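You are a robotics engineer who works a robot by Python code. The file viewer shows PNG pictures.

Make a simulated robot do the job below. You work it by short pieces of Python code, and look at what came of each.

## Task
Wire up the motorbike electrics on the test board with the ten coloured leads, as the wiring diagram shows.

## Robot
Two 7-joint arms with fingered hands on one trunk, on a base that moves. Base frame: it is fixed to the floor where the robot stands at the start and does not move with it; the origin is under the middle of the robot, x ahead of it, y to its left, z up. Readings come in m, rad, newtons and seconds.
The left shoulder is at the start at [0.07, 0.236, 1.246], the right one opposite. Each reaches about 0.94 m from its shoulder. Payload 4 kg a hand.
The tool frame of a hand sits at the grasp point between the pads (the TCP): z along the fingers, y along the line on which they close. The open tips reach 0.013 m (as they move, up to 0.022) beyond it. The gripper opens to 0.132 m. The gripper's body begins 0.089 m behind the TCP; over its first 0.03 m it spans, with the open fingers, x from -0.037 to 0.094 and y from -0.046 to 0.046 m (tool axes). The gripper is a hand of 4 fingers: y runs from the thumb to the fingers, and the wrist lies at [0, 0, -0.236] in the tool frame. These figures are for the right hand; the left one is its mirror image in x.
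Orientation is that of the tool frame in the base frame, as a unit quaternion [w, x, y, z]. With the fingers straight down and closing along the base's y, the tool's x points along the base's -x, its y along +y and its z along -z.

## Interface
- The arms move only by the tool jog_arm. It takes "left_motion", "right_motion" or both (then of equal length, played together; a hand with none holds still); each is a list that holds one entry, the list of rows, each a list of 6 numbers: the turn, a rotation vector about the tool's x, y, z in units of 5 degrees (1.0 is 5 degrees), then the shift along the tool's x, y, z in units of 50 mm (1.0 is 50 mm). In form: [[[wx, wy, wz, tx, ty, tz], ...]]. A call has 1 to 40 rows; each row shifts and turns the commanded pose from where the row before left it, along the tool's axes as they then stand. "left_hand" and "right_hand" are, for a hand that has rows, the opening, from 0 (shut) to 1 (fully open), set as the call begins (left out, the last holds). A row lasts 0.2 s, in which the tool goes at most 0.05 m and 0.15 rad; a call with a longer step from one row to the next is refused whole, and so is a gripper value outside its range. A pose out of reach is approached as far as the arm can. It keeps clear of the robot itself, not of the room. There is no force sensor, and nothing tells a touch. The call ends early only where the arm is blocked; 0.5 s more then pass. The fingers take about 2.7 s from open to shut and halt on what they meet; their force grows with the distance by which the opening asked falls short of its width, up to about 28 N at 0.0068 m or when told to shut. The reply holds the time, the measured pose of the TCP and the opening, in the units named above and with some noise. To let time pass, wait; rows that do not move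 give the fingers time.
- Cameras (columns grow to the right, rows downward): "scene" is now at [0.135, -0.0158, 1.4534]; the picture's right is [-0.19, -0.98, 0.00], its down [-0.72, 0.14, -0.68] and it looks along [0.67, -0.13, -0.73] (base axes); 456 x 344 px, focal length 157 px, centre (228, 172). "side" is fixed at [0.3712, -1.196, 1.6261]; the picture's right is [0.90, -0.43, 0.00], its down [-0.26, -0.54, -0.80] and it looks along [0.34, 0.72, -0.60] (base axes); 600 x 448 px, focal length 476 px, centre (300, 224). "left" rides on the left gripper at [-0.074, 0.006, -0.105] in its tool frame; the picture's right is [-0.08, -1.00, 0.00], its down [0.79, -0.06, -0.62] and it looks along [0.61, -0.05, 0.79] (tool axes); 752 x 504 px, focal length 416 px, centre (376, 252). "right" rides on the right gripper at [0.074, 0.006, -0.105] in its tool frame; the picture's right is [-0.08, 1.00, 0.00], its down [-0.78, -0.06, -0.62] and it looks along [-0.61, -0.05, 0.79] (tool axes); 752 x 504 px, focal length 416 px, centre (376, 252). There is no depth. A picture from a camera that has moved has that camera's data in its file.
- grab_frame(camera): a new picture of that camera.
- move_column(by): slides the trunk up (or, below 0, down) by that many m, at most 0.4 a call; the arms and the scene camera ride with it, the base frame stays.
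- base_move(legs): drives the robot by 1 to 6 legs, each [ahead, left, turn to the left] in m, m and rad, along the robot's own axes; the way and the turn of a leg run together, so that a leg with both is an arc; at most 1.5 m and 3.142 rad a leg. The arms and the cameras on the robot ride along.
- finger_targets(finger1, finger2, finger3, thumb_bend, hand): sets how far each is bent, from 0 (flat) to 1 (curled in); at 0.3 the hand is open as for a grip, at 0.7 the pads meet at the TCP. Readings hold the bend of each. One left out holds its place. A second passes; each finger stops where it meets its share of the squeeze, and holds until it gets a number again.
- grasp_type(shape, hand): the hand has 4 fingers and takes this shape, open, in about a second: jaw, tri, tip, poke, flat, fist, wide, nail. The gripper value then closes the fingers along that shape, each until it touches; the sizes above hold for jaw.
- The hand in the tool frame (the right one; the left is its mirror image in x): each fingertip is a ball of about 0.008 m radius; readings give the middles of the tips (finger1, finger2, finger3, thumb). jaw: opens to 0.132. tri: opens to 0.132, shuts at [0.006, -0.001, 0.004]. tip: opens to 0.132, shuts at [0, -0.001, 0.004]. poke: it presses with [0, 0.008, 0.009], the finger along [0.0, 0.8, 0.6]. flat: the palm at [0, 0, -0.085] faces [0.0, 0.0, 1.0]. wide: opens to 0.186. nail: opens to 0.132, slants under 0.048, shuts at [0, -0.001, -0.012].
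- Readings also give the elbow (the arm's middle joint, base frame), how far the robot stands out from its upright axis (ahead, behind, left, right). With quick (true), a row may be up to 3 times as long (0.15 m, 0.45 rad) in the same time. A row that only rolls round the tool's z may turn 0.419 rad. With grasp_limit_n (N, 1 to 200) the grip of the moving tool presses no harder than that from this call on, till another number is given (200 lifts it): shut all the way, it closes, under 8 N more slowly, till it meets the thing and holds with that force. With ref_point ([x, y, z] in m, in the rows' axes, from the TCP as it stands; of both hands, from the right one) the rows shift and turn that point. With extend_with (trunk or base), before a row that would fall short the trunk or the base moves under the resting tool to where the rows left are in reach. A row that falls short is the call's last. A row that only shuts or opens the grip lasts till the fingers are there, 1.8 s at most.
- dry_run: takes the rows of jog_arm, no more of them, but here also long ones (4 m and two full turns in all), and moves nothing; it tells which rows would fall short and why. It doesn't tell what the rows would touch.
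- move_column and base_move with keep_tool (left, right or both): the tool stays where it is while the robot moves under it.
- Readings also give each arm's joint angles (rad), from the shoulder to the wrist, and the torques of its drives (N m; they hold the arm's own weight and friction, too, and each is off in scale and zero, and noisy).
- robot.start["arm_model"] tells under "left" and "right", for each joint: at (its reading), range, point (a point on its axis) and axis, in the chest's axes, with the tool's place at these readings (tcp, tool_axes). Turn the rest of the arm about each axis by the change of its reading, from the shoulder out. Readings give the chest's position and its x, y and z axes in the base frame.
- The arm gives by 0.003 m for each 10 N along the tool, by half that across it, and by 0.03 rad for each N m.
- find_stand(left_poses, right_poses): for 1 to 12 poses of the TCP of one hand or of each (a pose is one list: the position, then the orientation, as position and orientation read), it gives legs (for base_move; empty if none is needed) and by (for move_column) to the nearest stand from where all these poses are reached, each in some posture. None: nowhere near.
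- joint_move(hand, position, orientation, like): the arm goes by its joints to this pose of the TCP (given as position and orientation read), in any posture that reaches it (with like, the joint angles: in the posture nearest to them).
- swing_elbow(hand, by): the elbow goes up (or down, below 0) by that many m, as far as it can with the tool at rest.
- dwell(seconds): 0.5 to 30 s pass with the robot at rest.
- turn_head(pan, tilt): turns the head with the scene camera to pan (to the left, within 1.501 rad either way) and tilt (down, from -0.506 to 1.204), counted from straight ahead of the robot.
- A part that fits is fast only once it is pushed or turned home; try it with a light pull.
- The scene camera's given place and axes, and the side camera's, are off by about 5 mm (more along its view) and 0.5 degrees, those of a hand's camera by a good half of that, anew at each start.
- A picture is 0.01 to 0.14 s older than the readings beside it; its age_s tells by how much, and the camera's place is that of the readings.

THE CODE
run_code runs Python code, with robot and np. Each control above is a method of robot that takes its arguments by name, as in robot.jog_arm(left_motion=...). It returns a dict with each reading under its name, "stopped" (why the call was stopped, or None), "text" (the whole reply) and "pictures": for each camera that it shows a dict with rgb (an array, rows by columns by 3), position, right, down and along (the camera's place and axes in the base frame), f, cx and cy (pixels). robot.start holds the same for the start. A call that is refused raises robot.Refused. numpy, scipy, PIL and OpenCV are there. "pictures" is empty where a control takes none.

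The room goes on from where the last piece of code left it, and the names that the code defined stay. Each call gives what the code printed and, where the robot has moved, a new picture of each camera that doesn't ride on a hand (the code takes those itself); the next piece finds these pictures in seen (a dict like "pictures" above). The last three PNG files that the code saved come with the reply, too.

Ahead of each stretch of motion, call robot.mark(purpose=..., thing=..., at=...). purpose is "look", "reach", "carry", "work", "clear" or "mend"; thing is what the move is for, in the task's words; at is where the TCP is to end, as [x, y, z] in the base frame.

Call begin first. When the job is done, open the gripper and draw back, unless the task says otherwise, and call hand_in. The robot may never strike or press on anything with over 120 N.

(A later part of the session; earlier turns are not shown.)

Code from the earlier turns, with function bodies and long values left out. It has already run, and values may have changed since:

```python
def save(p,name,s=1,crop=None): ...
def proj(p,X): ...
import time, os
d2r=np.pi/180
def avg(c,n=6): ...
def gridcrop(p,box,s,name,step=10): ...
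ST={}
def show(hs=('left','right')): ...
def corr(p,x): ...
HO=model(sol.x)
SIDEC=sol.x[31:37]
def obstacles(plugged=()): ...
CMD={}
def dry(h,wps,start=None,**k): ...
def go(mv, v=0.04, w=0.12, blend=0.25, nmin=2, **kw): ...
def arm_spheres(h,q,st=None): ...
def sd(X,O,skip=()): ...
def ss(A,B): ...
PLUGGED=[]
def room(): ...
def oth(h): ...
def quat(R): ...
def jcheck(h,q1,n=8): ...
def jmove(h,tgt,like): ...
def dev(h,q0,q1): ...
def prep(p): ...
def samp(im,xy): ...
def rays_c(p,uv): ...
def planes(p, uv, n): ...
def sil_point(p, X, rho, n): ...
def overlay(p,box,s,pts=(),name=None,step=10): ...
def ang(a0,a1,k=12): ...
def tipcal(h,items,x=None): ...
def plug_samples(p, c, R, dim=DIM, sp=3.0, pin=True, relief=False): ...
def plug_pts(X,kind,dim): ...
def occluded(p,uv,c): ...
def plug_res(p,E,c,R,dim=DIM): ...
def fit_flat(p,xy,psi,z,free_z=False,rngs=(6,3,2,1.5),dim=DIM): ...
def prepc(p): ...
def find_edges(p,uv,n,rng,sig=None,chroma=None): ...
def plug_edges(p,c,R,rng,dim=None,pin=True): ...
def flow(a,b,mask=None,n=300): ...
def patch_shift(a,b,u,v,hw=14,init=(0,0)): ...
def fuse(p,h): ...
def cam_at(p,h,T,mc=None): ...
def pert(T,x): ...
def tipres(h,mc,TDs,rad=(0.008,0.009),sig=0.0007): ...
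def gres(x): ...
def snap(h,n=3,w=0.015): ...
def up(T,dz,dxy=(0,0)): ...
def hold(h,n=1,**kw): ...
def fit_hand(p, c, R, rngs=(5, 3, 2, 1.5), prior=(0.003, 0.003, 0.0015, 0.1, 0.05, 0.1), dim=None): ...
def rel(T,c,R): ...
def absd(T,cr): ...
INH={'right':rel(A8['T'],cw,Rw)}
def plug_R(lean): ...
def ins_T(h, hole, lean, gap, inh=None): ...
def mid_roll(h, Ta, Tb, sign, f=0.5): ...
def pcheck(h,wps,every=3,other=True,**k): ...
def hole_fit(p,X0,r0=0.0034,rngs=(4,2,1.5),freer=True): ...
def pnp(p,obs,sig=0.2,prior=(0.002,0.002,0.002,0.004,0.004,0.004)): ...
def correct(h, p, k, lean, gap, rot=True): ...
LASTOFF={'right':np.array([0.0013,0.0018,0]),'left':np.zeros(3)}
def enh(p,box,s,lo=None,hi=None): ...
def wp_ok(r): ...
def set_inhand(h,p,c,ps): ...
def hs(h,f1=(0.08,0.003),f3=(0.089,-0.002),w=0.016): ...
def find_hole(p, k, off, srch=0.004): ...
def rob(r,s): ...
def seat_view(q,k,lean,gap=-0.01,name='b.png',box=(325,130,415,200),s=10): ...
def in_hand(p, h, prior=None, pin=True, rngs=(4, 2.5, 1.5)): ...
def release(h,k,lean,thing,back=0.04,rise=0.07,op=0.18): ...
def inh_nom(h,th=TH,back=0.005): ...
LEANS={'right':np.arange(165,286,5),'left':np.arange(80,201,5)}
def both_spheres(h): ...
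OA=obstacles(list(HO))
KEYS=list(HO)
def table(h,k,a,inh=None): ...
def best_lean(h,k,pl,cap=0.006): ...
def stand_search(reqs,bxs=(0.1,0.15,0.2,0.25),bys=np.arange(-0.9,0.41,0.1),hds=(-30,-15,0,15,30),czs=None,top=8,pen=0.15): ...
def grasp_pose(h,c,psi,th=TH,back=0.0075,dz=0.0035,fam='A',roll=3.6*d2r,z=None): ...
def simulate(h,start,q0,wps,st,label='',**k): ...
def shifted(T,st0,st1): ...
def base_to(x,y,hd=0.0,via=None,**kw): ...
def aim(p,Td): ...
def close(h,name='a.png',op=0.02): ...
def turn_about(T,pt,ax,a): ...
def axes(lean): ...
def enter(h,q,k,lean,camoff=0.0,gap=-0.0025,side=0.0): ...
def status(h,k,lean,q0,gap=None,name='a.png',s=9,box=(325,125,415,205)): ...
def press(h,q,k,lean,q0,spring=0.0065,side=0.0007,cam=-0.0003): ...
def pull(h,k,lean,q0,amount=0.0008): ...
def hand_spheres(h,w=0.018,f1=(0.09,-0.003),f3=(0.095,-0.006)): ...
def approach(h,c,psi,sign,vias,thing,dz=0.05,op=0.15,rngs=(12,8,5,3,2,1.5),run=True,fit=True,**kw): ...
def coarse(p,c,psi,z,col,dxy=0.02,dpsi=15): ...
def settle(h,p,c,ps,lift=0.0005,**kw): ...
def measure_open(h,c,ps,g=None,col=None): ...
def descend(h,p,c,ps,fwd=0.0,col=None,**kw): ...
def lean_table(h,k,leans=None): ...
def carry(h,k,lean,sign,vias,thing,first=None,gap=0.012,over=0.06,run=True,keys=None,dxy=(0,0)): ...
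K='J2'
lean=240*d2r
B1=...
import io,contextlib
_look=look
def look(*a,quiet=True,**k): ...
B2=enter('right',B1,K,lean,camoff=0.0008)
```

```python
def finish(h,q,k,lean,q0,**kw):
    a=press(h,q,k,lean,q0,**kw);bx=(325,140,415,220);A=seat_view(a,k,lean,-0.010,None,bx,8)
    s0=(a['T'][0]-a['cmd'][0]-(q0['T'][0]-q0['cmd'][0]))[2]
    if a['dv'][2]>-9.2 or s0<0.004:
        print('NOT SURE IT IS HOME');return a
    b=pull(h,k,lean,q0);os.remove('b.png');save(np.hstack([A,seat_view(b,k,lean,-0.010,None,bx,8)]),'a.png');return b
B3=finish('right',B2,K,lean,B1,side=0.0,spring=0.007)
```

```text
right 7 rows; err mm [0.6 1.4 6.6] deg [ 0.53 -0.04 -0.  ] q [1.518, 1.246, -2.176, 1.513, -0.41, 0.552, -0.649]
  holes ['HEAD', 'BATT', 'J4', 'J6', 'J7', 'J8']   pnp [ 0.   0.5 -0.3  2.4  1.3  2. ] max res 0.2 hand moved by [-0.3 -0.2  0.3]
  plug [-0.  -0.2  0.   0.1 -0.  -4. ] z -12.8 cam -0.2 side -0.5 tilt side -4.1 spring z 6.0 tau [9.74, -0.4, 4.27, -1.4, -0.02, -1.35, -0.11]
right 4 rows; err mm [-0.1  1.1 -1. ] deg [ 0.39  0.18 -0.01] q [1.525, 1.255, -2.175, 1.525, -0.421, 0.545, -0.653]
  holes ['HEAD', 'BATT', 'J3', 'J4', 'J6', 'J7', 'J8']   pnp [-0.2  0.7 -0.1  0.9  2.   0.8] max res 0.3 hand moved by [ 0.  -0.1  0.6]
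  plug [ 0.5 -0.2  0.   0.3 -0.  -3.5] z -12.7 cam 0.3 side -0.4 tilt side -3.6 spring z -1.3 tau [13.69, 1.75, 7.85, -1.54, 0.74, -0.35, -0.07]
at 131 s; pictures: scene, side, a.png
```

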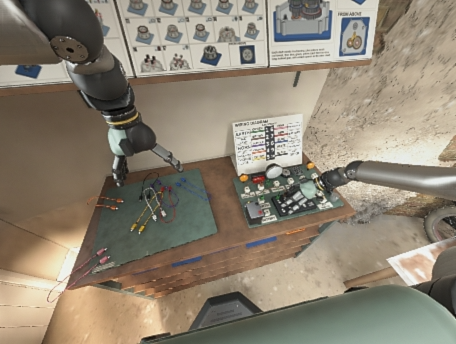

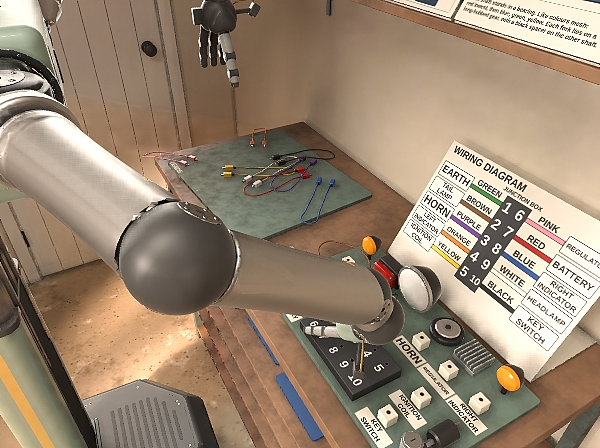

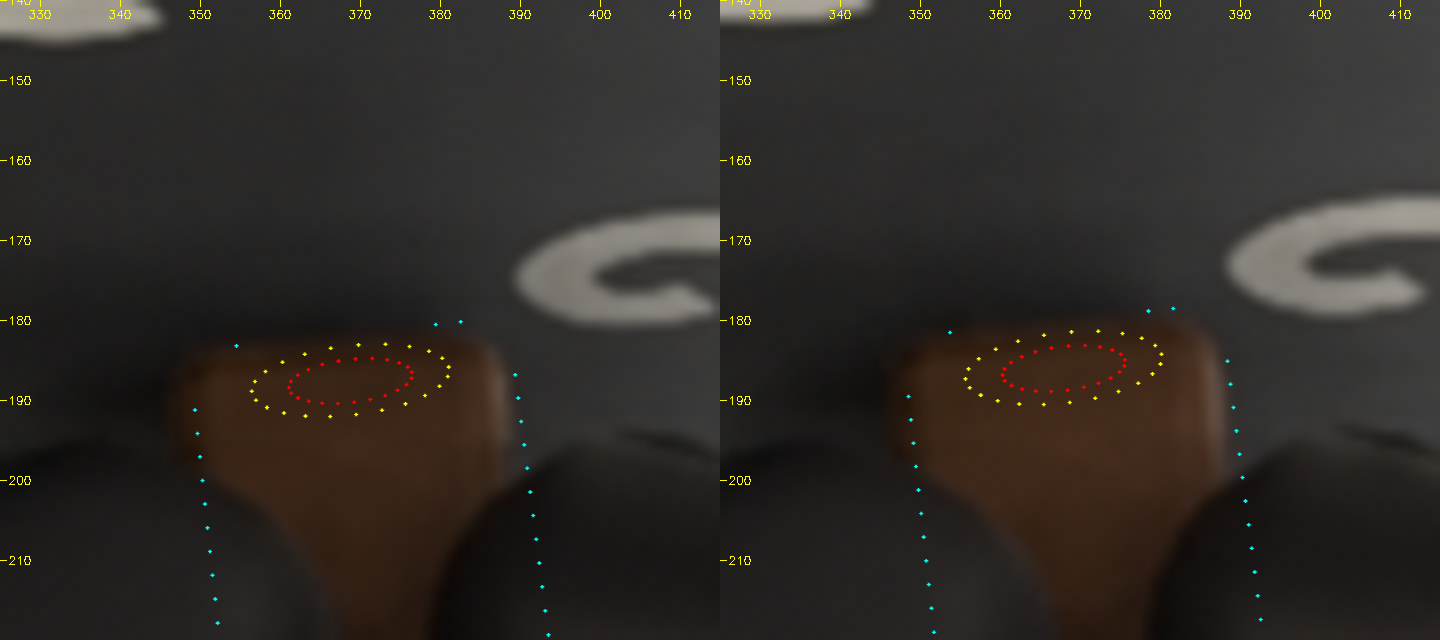

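```python
import inspect
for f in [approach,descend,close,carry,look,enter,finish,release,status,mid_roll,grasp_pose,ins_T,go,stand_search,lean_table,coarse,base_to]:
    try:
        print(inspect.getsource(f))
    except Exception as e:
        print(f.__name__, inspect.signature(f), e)
print(K,lean,PLUGGED)
```

```text
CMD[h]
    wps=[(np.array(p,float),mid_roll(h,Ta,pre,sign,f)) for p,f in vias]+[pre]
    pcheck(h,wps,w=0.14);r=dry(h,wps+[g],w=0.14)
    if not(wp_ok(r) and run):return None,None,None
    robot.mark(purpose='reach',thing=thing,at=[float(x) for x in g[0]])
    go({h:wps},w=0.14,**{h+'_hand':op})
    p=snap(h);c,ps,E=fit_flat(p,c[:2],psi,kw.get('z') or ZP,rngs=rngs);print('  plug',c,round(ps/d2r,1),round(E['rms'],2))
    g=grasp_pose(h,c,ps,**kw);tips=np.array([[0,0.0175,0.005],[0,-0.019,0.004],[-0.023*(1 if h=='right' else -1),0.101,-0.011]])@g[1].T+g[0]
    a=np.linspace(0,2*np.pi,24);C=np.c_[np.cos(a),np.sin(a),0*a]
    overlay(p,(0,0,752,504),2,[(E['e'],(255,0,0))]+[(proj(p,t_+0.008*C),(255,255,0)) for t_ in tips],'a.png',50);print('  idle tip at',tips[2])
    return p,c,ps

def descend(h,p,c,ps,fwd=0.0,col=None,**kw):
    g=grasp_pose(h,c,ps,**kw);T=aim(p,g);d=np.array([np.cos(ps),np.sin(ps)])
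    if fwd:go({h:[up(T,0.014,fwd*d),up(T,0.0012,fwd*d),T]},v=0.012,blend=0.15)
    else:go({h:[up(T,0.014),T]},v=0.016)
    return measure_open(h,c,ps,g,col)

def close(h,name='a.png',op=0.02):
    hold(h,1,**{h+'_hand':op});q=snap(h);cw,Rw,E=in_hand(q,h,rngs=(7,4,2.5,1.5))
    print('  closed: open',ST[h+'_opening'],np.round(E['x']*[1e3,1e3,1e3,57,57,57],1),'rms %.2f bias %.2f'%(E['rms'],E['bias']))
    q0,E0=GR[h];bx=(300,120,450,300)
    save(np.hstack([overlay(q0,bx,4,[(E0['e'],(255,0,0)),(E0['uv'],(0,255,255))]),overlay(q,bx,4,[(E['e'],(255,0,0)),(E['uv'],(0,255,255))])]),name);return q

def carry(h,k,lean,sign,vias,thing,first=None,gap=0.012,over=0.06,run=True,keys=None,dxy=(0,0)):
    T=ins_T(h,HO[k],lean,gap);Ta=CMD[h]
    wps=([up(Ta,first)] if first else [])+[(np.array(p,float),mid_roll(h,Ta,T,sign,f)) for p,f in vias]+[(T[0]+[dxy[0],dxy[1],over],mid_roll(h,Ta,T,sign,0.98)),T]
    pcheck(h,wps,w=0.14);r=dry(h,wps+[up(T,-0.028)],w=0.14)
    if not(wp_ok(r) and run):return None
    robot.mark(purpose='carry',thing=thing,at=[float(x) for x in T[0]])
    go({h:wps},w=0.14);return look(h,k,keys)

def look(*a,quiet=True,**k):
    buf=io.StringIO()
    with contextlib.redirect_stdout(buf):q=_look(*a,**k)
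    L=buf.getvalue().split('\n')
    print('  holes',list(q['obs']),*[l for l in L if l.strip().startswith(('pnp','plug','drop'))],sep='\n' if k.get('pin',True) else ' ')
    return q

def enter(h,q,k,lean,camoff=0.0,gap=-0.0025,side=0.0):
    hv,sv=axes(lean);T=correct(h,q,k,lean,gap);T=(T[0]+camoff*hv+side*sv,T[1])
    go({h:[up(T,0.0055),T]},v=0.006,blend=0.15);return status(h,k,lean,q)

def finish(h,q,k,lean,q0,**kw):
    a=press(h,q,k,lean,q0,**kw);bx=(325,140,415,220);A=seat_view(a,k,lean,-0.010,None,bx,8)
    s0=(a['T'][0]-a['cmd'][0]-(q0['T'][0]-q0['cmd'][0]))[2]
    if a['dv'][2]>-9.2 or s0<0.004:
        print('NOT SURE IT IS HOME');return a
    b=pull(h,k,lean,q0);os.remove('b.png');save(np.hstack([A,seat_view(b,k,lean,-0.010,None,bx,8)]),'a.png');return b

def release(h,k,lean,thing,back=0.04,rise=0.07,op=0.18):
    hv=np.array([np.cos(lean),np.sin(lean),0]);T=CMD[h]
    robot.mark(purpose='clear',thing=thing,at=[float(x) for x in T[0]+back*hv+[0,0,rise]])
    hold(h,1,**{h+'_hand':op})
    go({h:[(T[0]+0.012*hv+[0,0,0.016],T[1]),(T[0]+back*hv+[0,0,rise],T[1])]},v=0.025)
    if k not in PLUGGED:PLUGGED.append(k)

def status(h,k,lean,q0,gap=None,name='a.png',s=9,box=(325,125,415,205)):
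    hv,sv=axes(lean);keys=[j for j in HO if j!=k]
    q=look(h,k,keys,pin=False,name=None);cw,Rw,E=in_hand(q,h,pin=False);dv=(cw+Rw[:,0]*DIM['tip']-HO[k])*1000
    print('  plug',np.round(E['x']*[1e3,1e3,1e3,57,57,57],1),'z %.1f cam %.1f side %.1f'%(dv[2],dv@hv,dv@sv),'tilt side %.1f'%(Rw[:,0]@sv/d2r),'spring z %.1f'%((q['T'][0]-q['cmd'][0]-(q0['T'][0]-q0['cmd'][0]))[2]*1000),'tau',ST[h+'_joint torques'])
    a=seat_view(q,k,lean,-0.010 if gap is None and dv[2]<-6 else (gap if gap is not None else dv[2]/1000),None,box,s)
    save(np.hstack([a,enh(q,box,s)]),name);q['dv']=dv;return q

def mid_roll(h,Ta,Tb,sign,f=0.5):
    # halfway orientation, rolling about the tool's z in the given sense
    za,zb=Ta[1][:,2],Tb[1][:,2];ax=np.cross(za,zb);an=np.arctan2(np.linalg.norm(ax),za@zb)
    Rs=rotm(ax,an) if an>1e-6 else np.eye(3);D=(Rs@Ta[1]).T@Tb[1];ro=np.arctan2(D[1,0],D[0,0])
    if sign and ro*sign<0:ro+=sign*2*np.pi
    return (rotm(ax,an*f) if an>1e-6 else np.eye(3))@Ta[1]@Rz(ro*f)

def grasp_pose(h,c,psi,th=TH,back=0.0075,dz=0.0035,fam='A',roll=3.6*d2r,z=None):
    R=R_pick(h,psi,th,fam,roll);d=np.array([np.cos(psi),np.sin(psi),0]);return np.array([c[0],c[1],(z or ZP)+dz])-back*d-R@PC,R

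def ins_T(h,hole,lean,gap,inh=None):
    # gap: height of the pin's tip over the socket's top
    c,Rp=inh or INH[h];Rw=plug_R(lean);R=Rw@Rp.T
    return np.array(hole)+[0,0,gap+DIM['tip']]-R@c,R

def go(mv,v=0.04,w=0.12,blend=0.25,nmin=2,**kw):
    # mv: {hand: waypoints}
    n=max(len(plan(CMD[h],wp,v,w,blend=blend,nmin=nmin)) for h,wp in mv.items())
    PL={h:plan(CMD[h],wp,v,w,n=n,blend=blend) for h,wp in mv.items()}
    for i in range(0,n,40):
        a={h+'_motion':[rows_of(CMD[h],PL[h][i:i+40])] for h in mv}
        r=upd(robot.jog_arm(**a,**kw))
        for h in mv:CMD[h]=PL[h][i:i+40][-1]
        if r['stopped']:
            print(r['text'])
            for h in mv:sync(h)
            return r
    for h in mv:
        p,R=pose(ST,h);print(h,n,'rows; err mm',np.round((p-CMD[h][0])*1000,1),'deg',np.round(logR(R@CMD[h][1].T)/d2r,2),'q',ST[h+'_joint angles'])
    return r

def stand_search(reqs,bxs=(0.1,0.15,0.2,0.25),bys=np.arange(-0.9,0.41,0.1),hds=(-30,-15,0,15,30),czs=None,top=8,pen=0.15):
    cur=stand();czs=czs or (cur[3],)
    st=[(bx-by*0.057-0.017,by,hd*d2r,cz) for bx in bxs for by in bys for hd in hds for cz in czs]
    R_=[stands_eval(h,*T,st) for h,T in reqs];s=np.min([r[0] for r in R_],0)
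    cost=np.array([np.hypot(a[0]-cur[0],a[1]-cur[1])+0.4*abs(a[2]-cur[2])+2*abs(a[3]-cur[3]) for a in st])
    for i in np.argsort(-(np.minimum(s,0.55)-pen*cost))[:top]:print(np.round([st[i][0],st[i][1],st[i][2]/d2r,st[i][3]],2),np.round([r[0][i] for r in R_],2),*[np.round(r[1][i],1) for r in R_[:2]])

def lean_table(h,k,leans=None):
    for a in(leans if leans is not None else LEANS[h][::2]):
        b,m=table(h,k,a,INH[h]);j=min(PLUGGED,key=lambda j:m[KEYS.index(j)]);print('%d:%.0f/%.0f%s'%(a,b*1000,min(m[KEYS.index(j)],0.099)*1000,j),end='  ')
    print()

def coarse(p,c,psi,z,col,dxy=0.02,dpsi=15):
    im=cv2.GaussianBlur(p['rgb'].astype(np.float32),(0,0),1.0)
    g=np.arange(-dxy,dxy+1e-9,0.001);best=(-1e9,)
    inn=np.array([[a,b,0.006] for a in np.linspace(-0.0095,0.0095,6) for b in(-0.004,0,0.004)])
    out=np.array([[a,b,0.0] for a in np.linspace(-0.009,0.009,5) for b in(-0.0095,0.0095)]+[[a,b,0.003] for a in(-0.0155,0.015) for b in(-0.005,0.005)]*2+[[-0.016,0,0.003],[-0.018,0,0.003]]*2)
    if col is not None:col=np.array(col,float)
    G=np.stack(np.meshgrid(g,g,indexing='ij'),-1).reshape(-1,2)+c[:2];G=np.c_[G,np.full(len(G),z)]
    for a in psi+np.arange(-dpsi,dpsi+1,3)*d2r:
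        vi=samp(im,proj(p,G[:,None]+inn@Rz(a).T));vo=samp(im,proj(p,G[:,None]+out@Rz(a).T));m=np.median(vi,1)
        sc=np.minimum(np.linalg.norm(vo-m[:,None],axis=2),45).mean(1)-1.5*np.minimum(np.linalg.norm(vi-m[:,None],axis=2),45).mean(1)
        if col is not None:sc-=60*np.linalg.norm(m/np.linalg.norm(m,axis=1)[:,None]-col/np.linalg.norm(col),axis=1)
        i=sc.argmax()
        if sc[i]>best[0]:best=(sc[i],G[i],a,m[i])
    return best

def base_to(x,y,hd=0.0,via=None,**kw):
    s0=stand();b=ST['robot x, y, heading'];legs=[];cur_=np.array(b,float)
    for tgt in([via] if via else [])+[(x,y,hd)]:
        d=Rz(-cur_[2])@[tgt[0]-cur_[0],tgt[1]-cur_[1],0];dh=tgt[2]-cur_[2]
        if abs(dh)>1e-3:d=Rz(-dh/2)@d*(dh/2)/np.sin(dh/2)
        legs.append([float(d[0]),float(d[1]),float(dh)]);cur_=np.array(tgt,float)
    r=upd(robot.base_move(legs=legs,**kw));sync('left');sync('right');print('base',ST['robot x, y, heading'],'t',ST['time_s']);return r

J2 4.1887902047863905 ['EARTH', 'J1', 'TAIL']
at 131 s; pictures: none, as the robot has not moved
```

```python
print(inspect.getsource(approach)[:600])
release('right','J2',lean,'brown lead, plug in hole 2')
q=snap('right');save(q['rgb'],'a.png')
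pp=proj(q,np.array([HO['J2']]))[0];print(pp)
bx=(int(pp[0]-70),int(pp[1]-80),int(pp[0]+70),int(pp[1]+40))
save(np.hstack([seat_view(q,'J2',lean,-0.010,None,bx,6),enh(q,bx,6)]),'b.png')
```

```text
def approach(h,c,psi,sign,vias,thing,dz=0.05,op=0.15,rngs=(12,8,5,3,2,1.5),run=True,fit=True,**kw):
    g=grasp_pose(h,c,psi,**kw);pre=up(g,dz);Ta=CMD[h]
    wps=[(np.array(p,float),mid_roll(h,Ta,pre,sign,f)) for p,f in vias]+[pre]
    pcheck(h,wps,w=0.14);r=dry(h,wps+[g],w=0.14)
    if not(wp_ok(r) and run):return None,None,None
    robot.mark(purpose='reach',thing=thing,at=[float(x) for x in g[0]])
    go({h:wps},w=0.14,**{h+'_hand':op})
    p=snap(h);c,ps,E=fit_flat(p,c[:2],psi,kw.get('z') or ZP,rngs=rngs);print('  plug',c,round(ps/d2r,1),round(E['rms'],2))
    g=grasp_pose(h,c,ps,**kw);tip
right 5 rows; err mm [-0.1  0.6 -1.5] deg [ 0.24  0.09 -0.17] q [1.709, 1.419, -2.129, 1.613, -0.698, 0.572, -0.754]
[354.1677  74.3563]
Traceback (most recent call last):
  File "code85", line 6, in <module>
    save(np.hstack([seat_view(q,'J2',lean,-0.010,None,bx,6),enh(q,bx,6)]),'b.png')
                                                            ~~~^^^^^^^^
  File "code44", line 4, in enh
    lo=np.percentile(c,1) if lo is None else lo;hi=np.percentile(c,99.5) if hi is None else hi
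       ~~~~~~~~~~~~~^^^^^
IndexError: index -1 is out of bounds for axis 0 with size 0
at 134 s; pictures: scene, side, a.png
```

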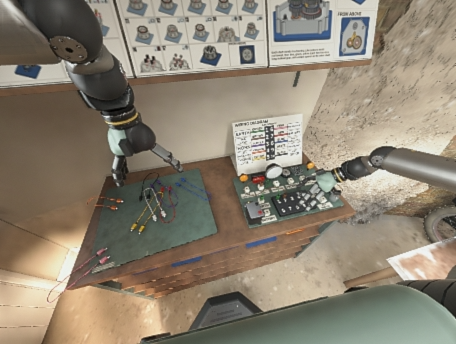

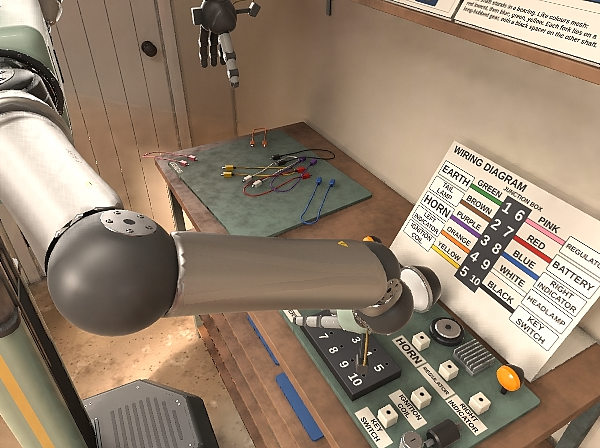

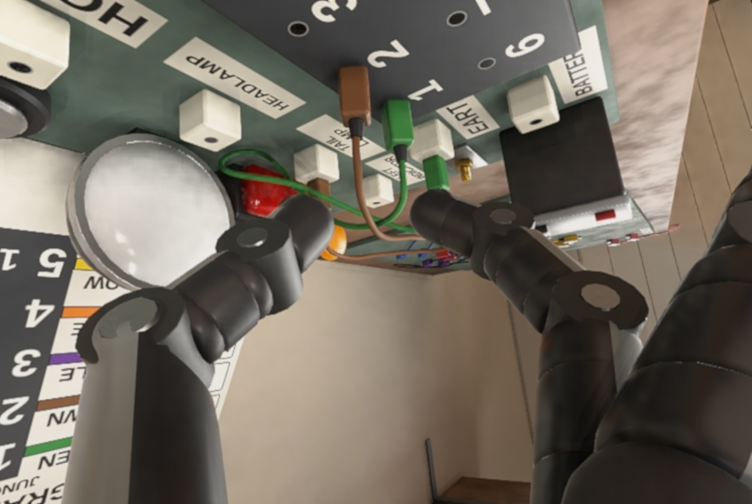

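```python
q=snap('right')
bx=(310,45,450,165)
save(np.hstack([seat_view(q,'J2',lean,-0.010,None,bx,6),enh(q,bx,6)]),'a.png')
ps_=corr(avg('side'),SIDEC)
gridcrop(ps_,(130,110,380,250),6,'b.png',50)
pl=avg('left');save(pl['rgb'],'c.png')
show() if False else None
print(ST['text'])
```

```text
time_s: 134.2
left_position: [0.6704, -0.1631, 1.2673]
left_orientation: [-0.002, -0.001, 1.0, 0.001]
left_opening: 0.1321
left_shape: jaw
left_bend: [0.3, 0.3, 0.3, 0.3]
left_fingertips: [[-0.0226, 0.0745, 0.0046], [-0.0003, 0.0742, 0.0049], [0.022, 0.0737, 0.0049], [0.0001, -0.0764, 0.0039]]
left_joint angles: [2.344, 0.531, -1.916, 1.939, -1.405, 0.635, -1.798]
left_joint torques: [14.84, -0.69, 6.55, -4.33, 0.01, 0.04, -0.04]
left_elbow: [0.5072, 0.0854, 1.5859]
right_position: [0.7119, -0.7132, 1.0012]
right_orientation: [0.281, -0.481, 0.804, 0.205]
right_opening: 0.0243
right_shape: tip
right_bend: [0.01, 0.63, 0.01, 0.63]
right_fingertips: [[0.0229, 0.1028, -0.0125], [-0.0003, 0.0189, 0.0056], [-0.0224, 0.1026, -0.0112], [-0.0001, -0.0209, 0.0042]]
right_joint angles: [1.709, 1.419, -2.129, 1.613, -0.698, 0.572, -0.754]
right_joint torques: [12.12, -2.42, 8.94, -0.18, 0.61, 0.39, 0.02]
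right_elbow: [0.3558, -0.8758, 1.3704]
right joints allow a turn about the tool's z of: [3.84, -2.269]
trunk travel left (down, up): [-0.855, 0.085]
robot x, y, heading: [0.2074, -0.303, 0.007]
stands out: [0.566, 0.288, 0.457, 0.638]
chest position: [0.2099, -0.3031, 1.3737]
chest axes: [[1.0, 0.0013, -0.003], [-0.0013, 1.0, 0.0014], [0.003, -0.0014, 1.0]]
head pan, tilt: [-0.188, 0.822]
at 134 s; pictures: a.png, b.png, c.png
```

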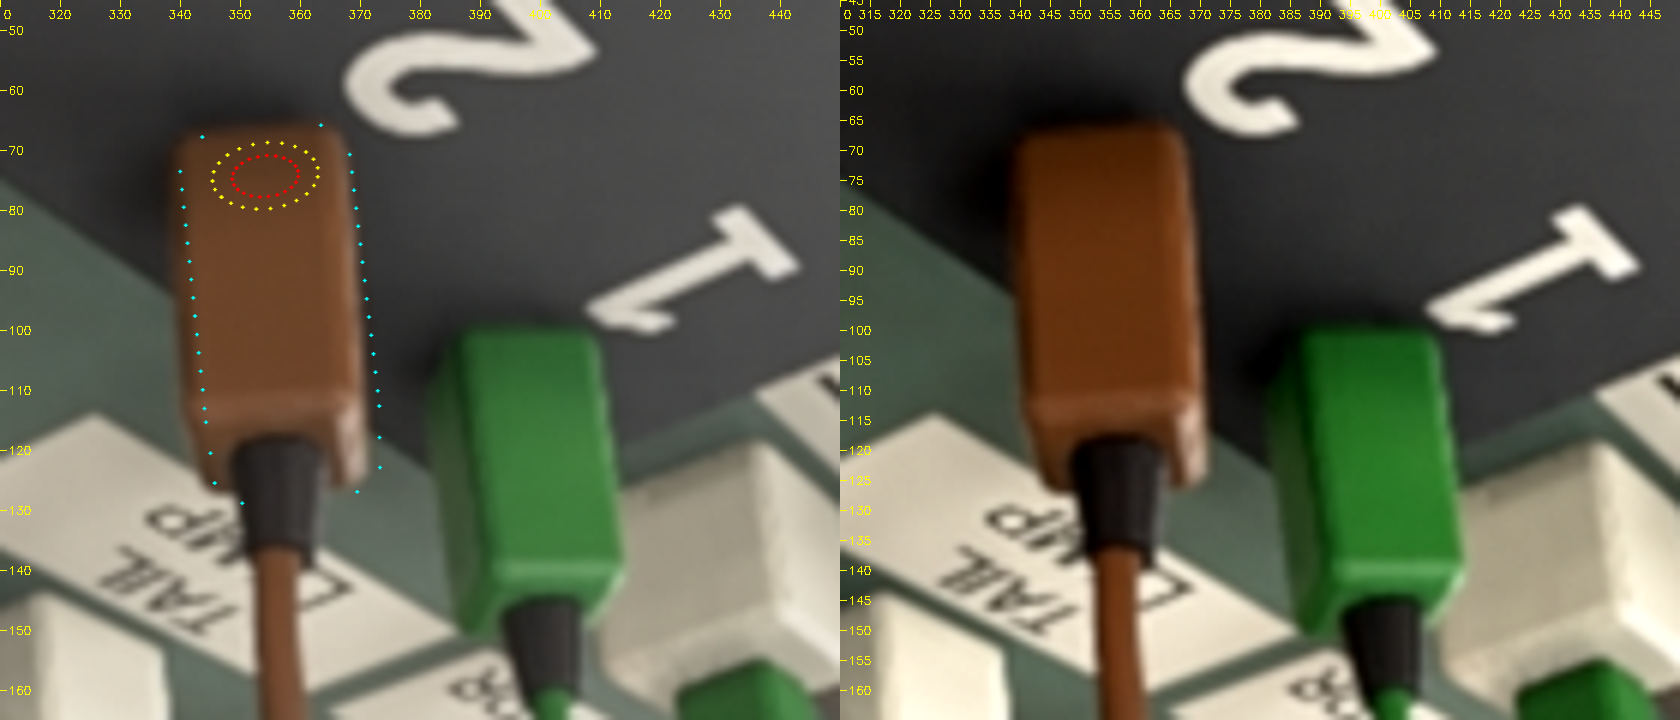

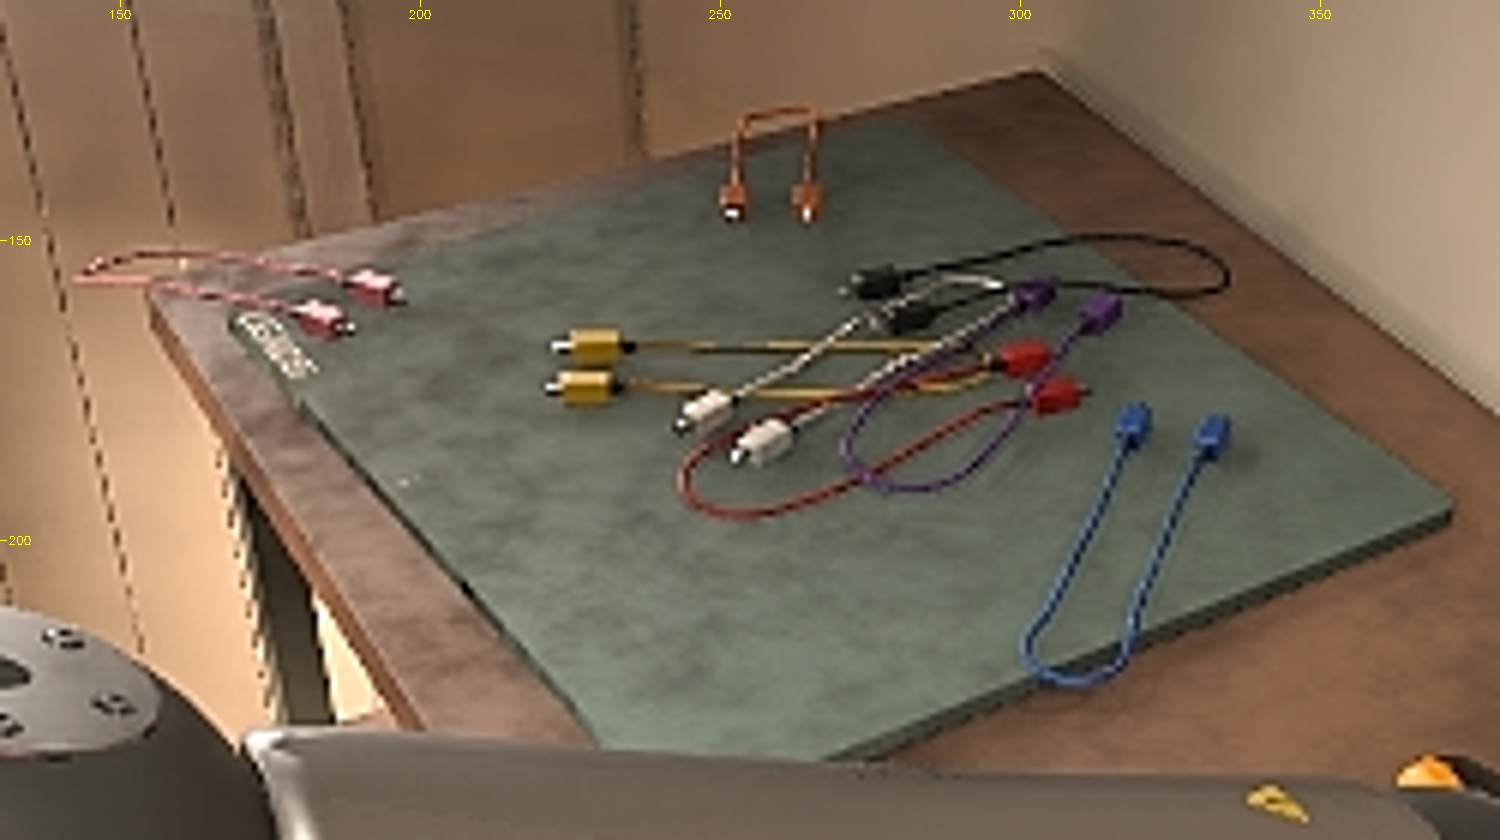

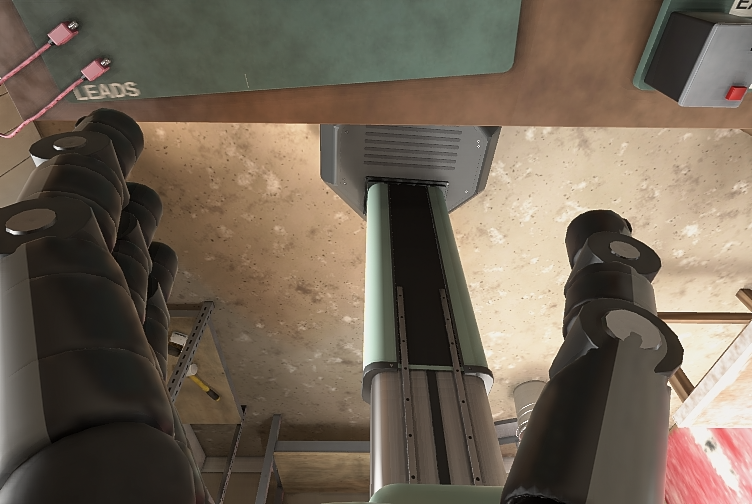

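```python
print(LEANS);print({k:v for k,v in OA.items() if k in('pJ1','rJ1') or (k[0] not in 'prs' or k[1:] not in HO)})
rem=[k for k in KEYS if k not in PLUGGED]
TB={}
for h in('right','left'):
    for k in rem:
        s=''
        for a in range(150,311,10) if h=='right' else range(50,211,10):
            b,m=table(h,k,a);TB[h,k,a]=(b,m)
            if b>0.000 and all(m[KEYS.index(j)]>0.0 for j in PLUGGED):s+=' %d(%.0f)[%s]'%(a,b*1000,','.join(j.replace('J','') for j,x in zip(KEYS,m) if x<0.002))
        print(h[0],k,s)
```

```text
{'right': array([165, 170, 175, 180, 185, 190, 195, 200, 205, 210, 215, 220, 225, 230, 235, 240, 245, 250, 255, 260, 265, 270, 275, 280, 285]), 'left': array([ 80,  85,  90,  95, 100, 105, 110, 115, 120, 125, 130, 135, 140, 145, 150, 155, 160, 165, 170, 175, 180, 185, 190, 195, 200])}
{'board': (array([ 0.7849, -0.7033,  0.885 ]), array([0.1475, 0.245 , 0.009 ]), array([[ 0.9984, -0.0573,  0.    ],
       [ 0.0573,  0.9984,  0.    ],
       [ 0.    ,  0.    ,  1.    ]])), 'table': (array([ 0.843 , -0.3619,  0.865 ]), array([0.275 , 0.6325, 0.019 ]), array([[ 0.9984, -0.0573,  0.    ],
       [ 0.0573,  0.9984,  0.    ],
       [ 0.    ,  0.    ,  1.    ]])), 'wall': (array([ 1.1828, -0.6103,  0.916 ]), array([0.05, 2.  , 0.9 ]), array([[ 0.9984, -0.0573,  0.    ],
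       [ 0.0573,  0.9984,  0.    ],
       [ 0.    ,  0.    ,  1.    ]])), 'battery': (array([ 0.6682, -0.4936,  0.931 ]), array([0.037, 0.03 , 0.037]), array([[ 0.9984, -0.0573,  0.    ],
       [ 0.0573,  0.9984,  0.    ],
       [ 0.    ,  0.    ,  1.    ]])), 'term': (array([ 0.6696, -0.5085,  0.9715]), array([0.0285, 0.007 , 0.0055]), array([[ 0.9984, -0.0573,  0.    ],
       [ 0.0573,  0.9984,  0.    ],
       [ 0.    ,  0.    ,  1.    ]])), 'jbox': (array([ 0.7002, -0.7101,  0.905 ]), array([0.0525, 0.094 , 0.011 ]), array([[ 0.9984, -0.0573,  0.    ],
       [ 0.0573,  0.9984,  0.    ],
       [ 0.    ,  0.    ,  1.    ]])), 'stud': (array([ 0.7373, -0.4926,  0.905 ]), array([0.009, 0.009, 0.011]), array([[ 0.9984, -0.0573,  0.    ],
       [ 0.0573,  0.9984,  0.    ],
       [ 0.    ,  0.    ,  1.    ]])), 'lind': (array([ 0.8834, -0.4993,  0.929 ]), array([0.0175, 0.022 , 0.035 ]), array([[ 0.9984, -0.0573,  0.    ],
       [ 0.0573,  0.9984,  0.    ],
       [ 0.    ,  0.    ,  1.    ]])), 'rind': (array([ 0.9066, -0.9036,  0.929 ]), array([0.0175, 0.022 , 0.035 ]), array([[ 0.9984, -0.0573,  0.    ],
       [ 0.0573,  0.9984,  0.    ],
       [ 0.    ,  0.    ,  1.    ]])), 'tail': (array([ 0.884 , -0.5794,  0.914 ]), array([0.0215, 0.036 , 0.02  ]), array([[ 0.9984, -0.0573,  0.    ],
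       [ 0.0573,  0.9984,  0.    ],
       [ 0.    ,  0.    ,  1.    ]])), 'head': (array([ 0.9007, -0.6686,  0.943 ]), array([0.03 , 0.048, 0.049]), array([[ 0.9984, -0.0573,  0.    ],
       [ 0.0573,  0.9984,  0.    ],
       [ 0.    ,  0.    ,  1.    ]])), 'horn': (array([ 0.8935, -0.7541,  0.907 ]), array([0.033, 0.033, 0.013]), array([[ 0.9984, -0.0573,  0.    ],
       [ 0.0573,  0.9984,  0.    ],
       [ 0.    ,  0.    ,  1.    ]])), 'reg': (array([ 0.8998, -0.8289,  0.906 ]), array([0.029, 0.028, 0.012]), array([[ 0.9984, -0.0573,  0.    ],
       [ 0.0573,  0.9984,  0.    ],
       [ 0.    ,  0.    ,  1.    ]])), 'coil': (array([ 0.7573, -0.9192,  0.913 ]), array([0.0325, 0.018 , 0.019 ]), array([[ 0.9984, -0.0573,  0.    ],
       [ 0.0573,  0.9984,  0.    ],
       [ 0.    ,  0.    ,  1.    ]])), 'key': (array([ 0.6939, -0.9228,  0.914 ]), array([0.017, 0.017, 0.02 ]), array([[ 0.9984, -0.0573,  0.    ],
       [ 0.0573,  0.9984,  0.    ],
       [ 0.    ,  0.    ,  1.    ]])), 'diagram': (array([ 0.9924, -0.6963,  1.016 ]), array([0.004, 0.2  , 0.15 ]), array([[ 0.9381, -0.0573,  0.3415],
       [ 0.0539,  0.9984,  0.0196],
       [-0.342 ,  0.    ,  0.9397]])), 'pJ1': (array([ 0.7335, -0.6361,  0.928 ]), array([0.0065, 0.0065, 0.012 ]), array([[ 0.9984, -0.0573,  0.    ],
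       [ 0.0573,  0.9984,  0.    ],
       [ 0.    ,  0.    ,  1.    ]])), 'rJ1': (array([ 0.7335, -0.6361,  0.946 ]), array([0.003, 0.003, 0.006]), array([[ 0.9984, -0.0573,  0.    ],
       [ 0.0573,  0.9984,  0.    ],
       [ 0.    ,  0.    ,  1.    ]]))}
r LIND  150(0)[] 200(6)[] 210(20)[] 220(12)[] 230(4)[] 260(2)[]
r HEAD  180(3)[] 190(16)[TAIL] 200(20)[] 210(12)[]
r HORN  180(3)[] 190(16)[HEAD] 200(16)[] 210(10)[] 220(6)[3,4]
r REG  180(3)[HORN] 190(16)[HORN] 200(16)[] 210(10)[] 220(6)[5] 230(0)[] 240(8)[COIL]
r RIND  150(2)[REG] 180(3)[REG] 190(16)[REG] 200(12)[COIL] 210(3)[COIL]
r BATT  230(2)[] 240(10)[] 250(18)[] 260(27)[] 270(28)[] 280(25)[] 290(18)[] 300(11)[] 310(5)[6]
r COIL  150(10)[5] 160(1)[4,5] 220(3)[KEY] 230(7)[KEY] 240(2)[KEY] 270(0)[KEY]
r KEY  200(4)[] 210(4)[] 220(5)[] 230(7)[] 240(9)[] 250(12)[] 260(15)[] 270(20)[] 280(19)[] 290(15)[] 300(8)[] 310(0)[]
r J3 
r J4  310(3)[5]
r J5  280(6)[] 290(7)[KEY] 300(2)[KEY]
r J6  150(5)[BATT] 190(7)[BATT,7] 200(7)[BATT,7] 210(7)[7] 220(7)[7] 230(7)[7] 240(7)[7] 250(7)[] 260(7)[7] 270(7)[2,7] 280(7)[1,7]
r J7  150(7)[6] 160(7)[BATT,6] 170(7)[BATT,6,8] 180(7)[6,8] 190(7)[6,8] 200(5)[8] 210(7)[8] 220(7)[8] 230(7)[8] 240(7)[8] 250(7)[] 260(7)[8] 270(7)[3,8] 280(7)[2,8]
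r J8  200(1)[9] 210(7)[9] 220(7)[9] 230(7)[9] 240(7)[9] 250(7)[] 260(7)[9] 270(7)[4,9] 280(7)[3,9] 290(7)[3] 300(7)[3] 310(1)[3,9,10]
r J9  200(1)[10] 210(7)[10] 220(7)[10] 230(7)[10] 240(7)[10] 250(7)[] 260(7)[10] 270(7)[5,10] 280(7)[4,10] 290(7)[4] 300(7)[4] 310(5)[4,10]
r J10  200(1)[] 210(7)[] 220(7)[] 230(7)[] 240(7)[] 250(7)[] 260(7)[] 270(7)[] 280(7)[5] 290(7)[5] 300(7)[5] 310(7)[KEY,5]
l LIND  120(2)[] 130(6)[]
l HEAD  140(2)[3] 150(8)[3,4] 160(11)[] 170(20)[HORN] 180(11)[HORN]
l HORN  140(2)[5] 150(11)[] 160(11)[] 170(12)[REG] 180(11)[REG]
l REG  90(1)[5] 100(10)[COIL] 110(4)[] 140(1)[COIL] 180(3)[RIND]
l RIND  150(1)[] 160(8)[] 170(15)[] 180(21)[] 190(20)[] 200(20)[] 210(22)[]
l BATT 
l COIL  80(6)[KEY,10] 90(11)[KEY] 130(5)[KEY]
l KEY  60(6)[] 70(14)[] 80(20)[] 90(27)[] 100(29)[] 110(29)[] 120(29)[] 130(29)[] 140(26)[] 150(17)[] 160(10)[] 170(10)[] 180(4)[]
l J3 
l J4  170(5)[3,10] 180(7)[3,5,9,10] 190(7)[3,5,9] 200(7)[3,5] 210(7)[COIL,5,8]
l J5  140(7)[4,10] 150(7)[4] 180(6)[COIL,KEY,4,10] 190(7)[COIL,KEY,4,10] 200(0)[4]
l J6  50(7)[BATT,1] 130(7)[] 140(7)[] 150(7)[] 160(7)[]
l J7  50(7)[2,6] 120(5)[] 130(7)[6] 140(7)[6] 150(7)[6] 160(7)[6]
l J8  60(4)[3,6,7] 70(7)[3] 80(7)[3,7] 90(7)[3,7] 100(7)[2,7] 110(7)[7] 120(7)[] 130(7)[7] 140(7)[7] 150(7)[7] 160(7)[7]
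l J9  60(4)[4,7,8] 70(7)[4] 80(7)[4,8] 90(7)[4,8] 100(7)[3,8] 110(7)[8] 120(7)[] 130(7)[8] 140(7)[8] 150(7)[8] 160(7)[8] 170(5)[8] 180(7)[8,10] 190(7)[8,10] 200(7)[KEY,8,10] 210(7)[KEY,10]
l J10  60(4)[5,8,9] 70(7)[5] 80(7)[5,9] 90(7)[5,9] 100(7)[4,9] 110(7)[9] 120(7)[] 130(7)[9] 140(7)[9] 150(7)[9] 160(7)[9] 170(7)[KEY,9] 180(7)[KEY,9]
at 134 s; pictures: none, as the robot has not moved
```

```python
def detail(h,k,leans,inh=None,pl=None):
    pl=pl or PLUGGED
    for a in leans:
        T=ins_T(h,HO[k],a*d2r,-0.010,inh or inh_nom(h));S=both_spheres(h);X=np.c_[S[:,:3]@T[1].T+T[0],S[:,3]]
        b=sd(X,{n:v for n,v in OA.items() if n[0] not in 'pr' or n[1:] not in HO},skip=('s'+k,))
        _,m=table(h,k,a,inh)
        print(h[0],k,a,b,{j:int(x*1000) for j,x in zip(KEYS,m) if x<0.004 and j in pl},'later:',{j:int(x*1000) for j,x in zip(KEYS,m) if x<0.002 and j not in pl})
detail('right','J3',range(170,311,10));detail('left','J3',range(100,221,10));detail('right','J4',range(190,311,10))
print(INH['right'],inh_nom('right'))
```

```text
r J3 170 (np.float64(-0.002), 'jbox') {'J1': -5, 'J2': -6} later: {'J4': 0, 'J6': 1}
r J3 180 (np.float64(-0.002), 'jbox') {'J1': 1, 'J2': -4} later: {'J4': -4, 'J6': -4, 'J8': 0}
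r J3 190 (np.float64(-0.002), 'jbox') {'J1': -2, 'J2': 0} later: {'J4': -8, 'J6': -6, 'J7': 0, 'J8': 0}
r J3 200 (np.float64(-0.002), 'jbox') {} later: {'J4': -9, 'J6': -9, 'J7': -4}
r J3 210 (np.float64(-0.002), 'jbox') {} later: {'J4': -9, 'J6': 0, 'J7': -2}
r J3 220 (np.float64(-0.002), 'jbox') {} later: {'J4': -6, 'J6': 1}
r J3 230 (np.float64(-0.002), 'jbox') {} later: {'J4': -3, 'J8': 0}
r J3 240 (np.float64(-0.002), 'jbox') {} later: {'J4': 1, 'J8': -1}
r J3 250 (np.float64(-0.002), 'jbox') {} later: {'J8': 0}
r J3 260 (np.float64(-0.002), 'jbox') {} later: {'J4': 0, 'J9': 1}
r J3 270 (np.float64(-0.002), 'jbox') {} later: {'J4': -2, 'J9': -1}
r J3 280 (np.float64(-0.002), 'jbox') {} later: {'J4': -1, 'J9': -3, 'J10': 1}
r J3 290 (np.float64(-0.002), 'jbox') {} later: {'J9': 0, 'J10': -4}
r J3 300 (np.float64(-0.002), 'jbox') {} later: {'J10': -6}
r J3 310 (np.float64(-0.002), 'jbox') {} later: {'J4': -1, 'J5': 0, 'J10': -10}
l J3 100 (np.float64(-0.002), 'jbox') {'J2': -2} later: {'J7': 0}
l J3 110 (np.float64(-0.002), 'jbox') {'J2': 1} later: {}
l J3 120 (np.float64(-0.002), 'jbox') {} later: {'J8': -1}
l J3 130 (np.float64(-0.002), 'jbox') {'J2': 0} later: {'J8': -1}
l J3 140 (np.float64(-0.002), 'jbox') {'J2': -4} later: {'J8': 0, 'J10': 0}
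l J3 150 (np.float64(-0.002), 'jbox') {'J2': -7} later: {'J9': 0}
l J3 160 (np.float64(-0.002), 'jbox') {'J2': -9} later: {'J9': -3, 'J10': -4}
l J3 170 (np.float64(-0.002), 'jbox') {'J2': -8} later: {'J5': 0, 'J9': -1, 'J10': -8}
l J3 180 (np.float64(-0.002), 'jbox') {'J2': -7} later: {'J4': -1, 'J5': -2, 'J8': 0, 'J9': 1, 'J10': -6}
l J3 190 (np.float64(-0.002), 'jbox') {'J2': -3} later: {'J4': -5, 'J8': 0, 'J10': -4}
l J3 200 (np.float64(-0.002), 'jbox') {'J2': 1} later: {'J4': -6, 'J5': -6}
l J3 210 (np.float64(-0.002), 'jbox') {} later: {'J4': -9, 'J5': -11, 'J7': 0}
l J3 220 (np.float64(0.0038), 'jbox') {} later: {'J4': -7, 'J5': -8}
r J4 190 (np.float64(-0.002), 'jbox') {'J2': -2} later: {'J3': 0, 'J5': -8, 'J6': 0, 'J7': -6, 'J8': 0, 'J9': 0}
r J4 200 (np.float64(-0.002), 'jbox') {} later: {'J5': -9, 'J7': -9, 'J8': -4}
r J4 210 (np.float64(-0.002), 'jbox') {} later: {'J5': -9, 'J7': 0, 'J8': -2}
r J4 220 (np.float64(-0.002), 'jbox') {} later: {'J5': -6, 'J7': 1}
r J4 230 (np.float64(-0.002), 'jbox') {} later: {'J5': -3, 'J9': 0}
r J4 240 (np.float64(-0.002), 'jbox') {} later: {'J5': 1, 'J9': -1}
r J4 250 (np.float64(-0.002), 'jbox') {} later: {'J9': 0}
r J4 260 (np.float64(-0.002), 'jbox') {} later: {'J5': 0, 'J10': 1}
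r J4 270 (np.float64(-0.002), 'jbox') {} later: {'J5': -2, 'J10': -1}
r J4 280 (np.float64(-0.002), 'jbox') {} later: {'J5': -1, 'J10': -3}
r J4 290 (np.float64(-0.002), 'jbox') {} later: {'J10': 0}
r J4 300 (np.float64(-0.002), 'jbox') {} later: {}
r J4 310 (np.float64(0.0029), 'jbox') {} later: {'J5': -1}
(array([-0.0003, -0.0018,  0.0098]), array([[ 0.6442,  0.0447,  0.7636],
       [-0.0014, -0.9982,  0.0596],
       [ 0.7649, -0.0394, -0.6429]])) (array([ 0.0005, -0.0007,  0.0106]), array([[ 0.6444,  0.0131,  0.7646],
       [-0.0522, -0.9968,  0.061 ],
       [ 0.7629, -0.0793, -0.6416]]))
at 134 s; pictures: none, as the robot has not moved
```

```python
O=obstacles(PLUGGED+['J3','BATT','LIND','J6','J7']);O={k:v for k,v in O.items() if k not in('table','wall')}
S=both_spheres('right');xs=np.arange(0.60,1.02,0.03)
for sk in('J3','J10'):
  print(sk,'      ',' '.join('%4.0f'%(x*100) for x in xs))
  for y in(-0.32,-0.35,-0.38,-0.41):
    row=[]
    for x in xs:
        ps=np.arctan2(y-HO[sk][1],x-HO[sk][0]);T=grasp_pose('right',[x,y],ps,z=0.890)
        X=np.c_[S[:,:3]@T[1].T+T[0],S[:,3]];row.append('%4.0f'%(sd(X,O)[0]*1000))
    print('y %.2f  '%y,' '.join(row))
p=corr(avg('side'),SIDEC);gridcrop(p,(270,220,600,448),4,'a.png',50)
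p=avg('scene');gridcrop(p,(80,140,360,280),5,'b.png',20)
```

```text
J3          60   63   66   69   72   75   78   81   84   87   90   93   96   99  102
y -0.32    -13  -17  -20  -16   -9   -2   17   28   20   14   10    9   12   17   24
y -0.35    -38  -43  -34  -26  -26   -6   12   12   -0   -8   -8  -12  -15  -10   11
y -0.38    -26  -33  -38  -38  -26   -8    7   -3   -7  -11  -24  -20  -28  -20   -7
y -0.41    -36  -36  -32  -34  -29  -19  -13  -17  -22  -26  -27  -26  -22  -22  -19
J10          60   63   66   69   72   75   78   81   84   87   90   93   96   99  102
y -0.32    -15  -20  -22  -23  -13   -4   10   25   25   17   11   10   13   17   24
y -0.35    -16  -36  -43  -35  -22  -17    2   17    7   -6   -7  -11  -15  -10   10
y -0.38    -29  -33  -37  -38  -37  -20   -1   -2   -7  -10  -23  -21  -29  -18  -10
y -0.41    -35  -40  -31  -30  -32  -19  -16  -16  -24  -24  -28  -26  -22  -22  -22
at 134 s; pictures: a.png, b.png
```

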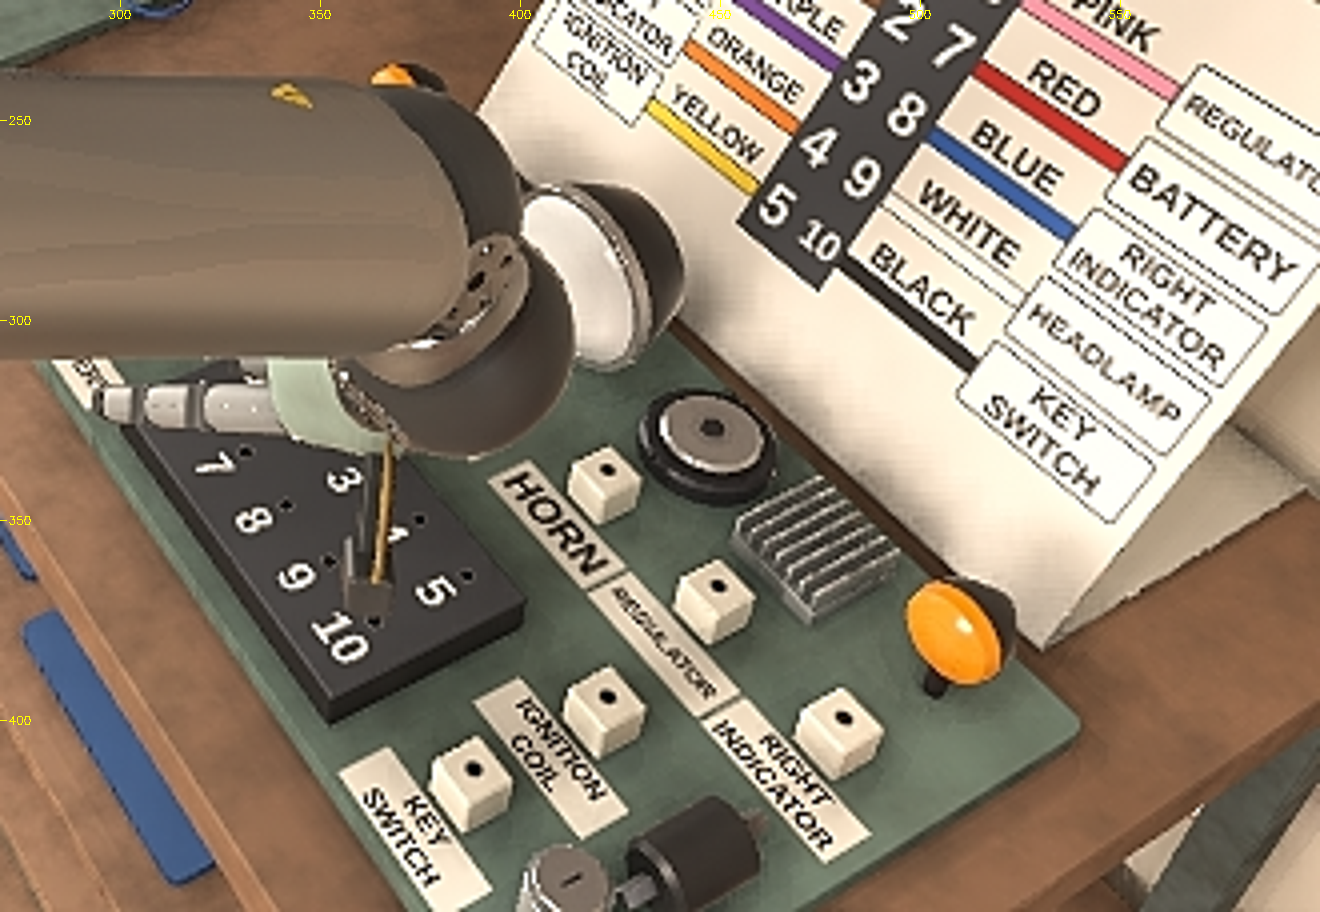

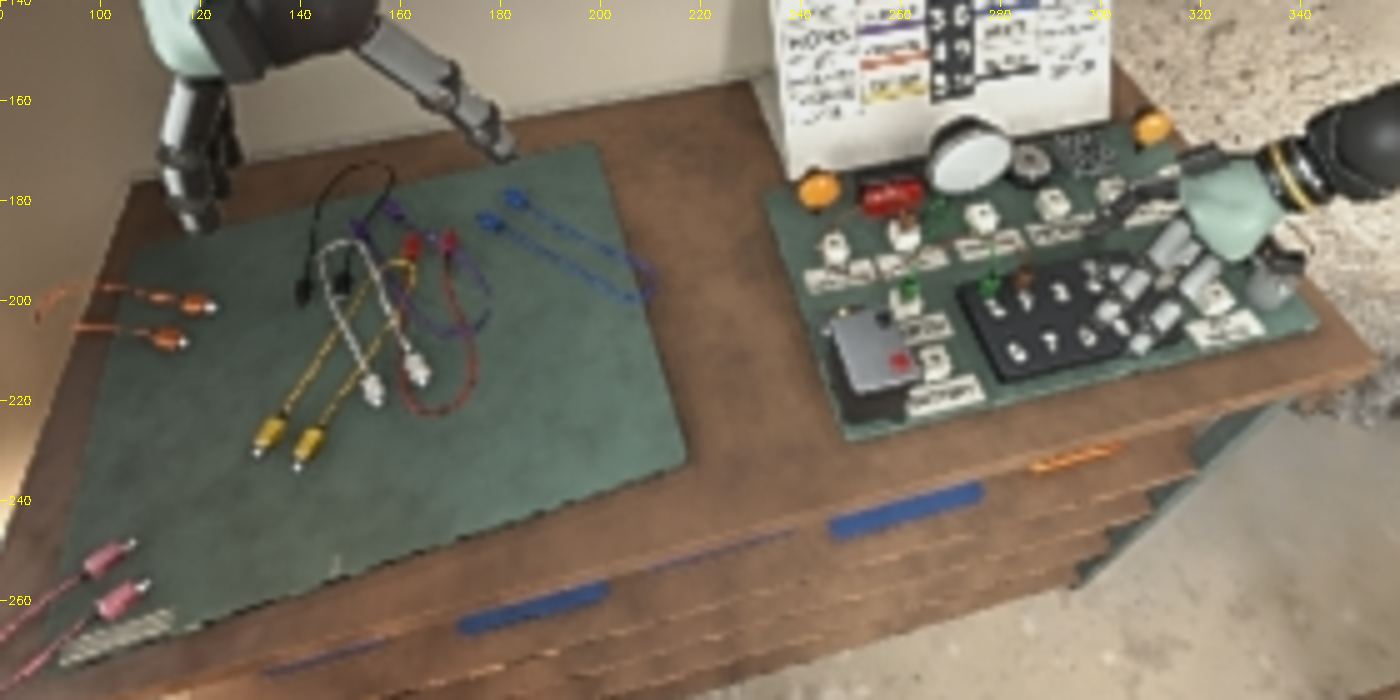

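```python
p=avg('scene');gridcrop(p,(330,180,456,344),6,'a.png',20)
pl=avg('left');gridcrop(pl,(600,230,752,504),4,'b.png',20)
print(p['position'],pl['position'])
s0=robot.start['pictures'];print(s0.keys())
gridcrop(s0['scene'],(0,0,456,344),3,'c.png',50)
```

```text
[ 0.3413 -0.3192  1.5825] [ 0.7442 -0.1581  1.371 ]
dict_keys(['scene', 'right', 'left', 'side'])
at 134 s; pictures: a.png, b.png, c.png
```

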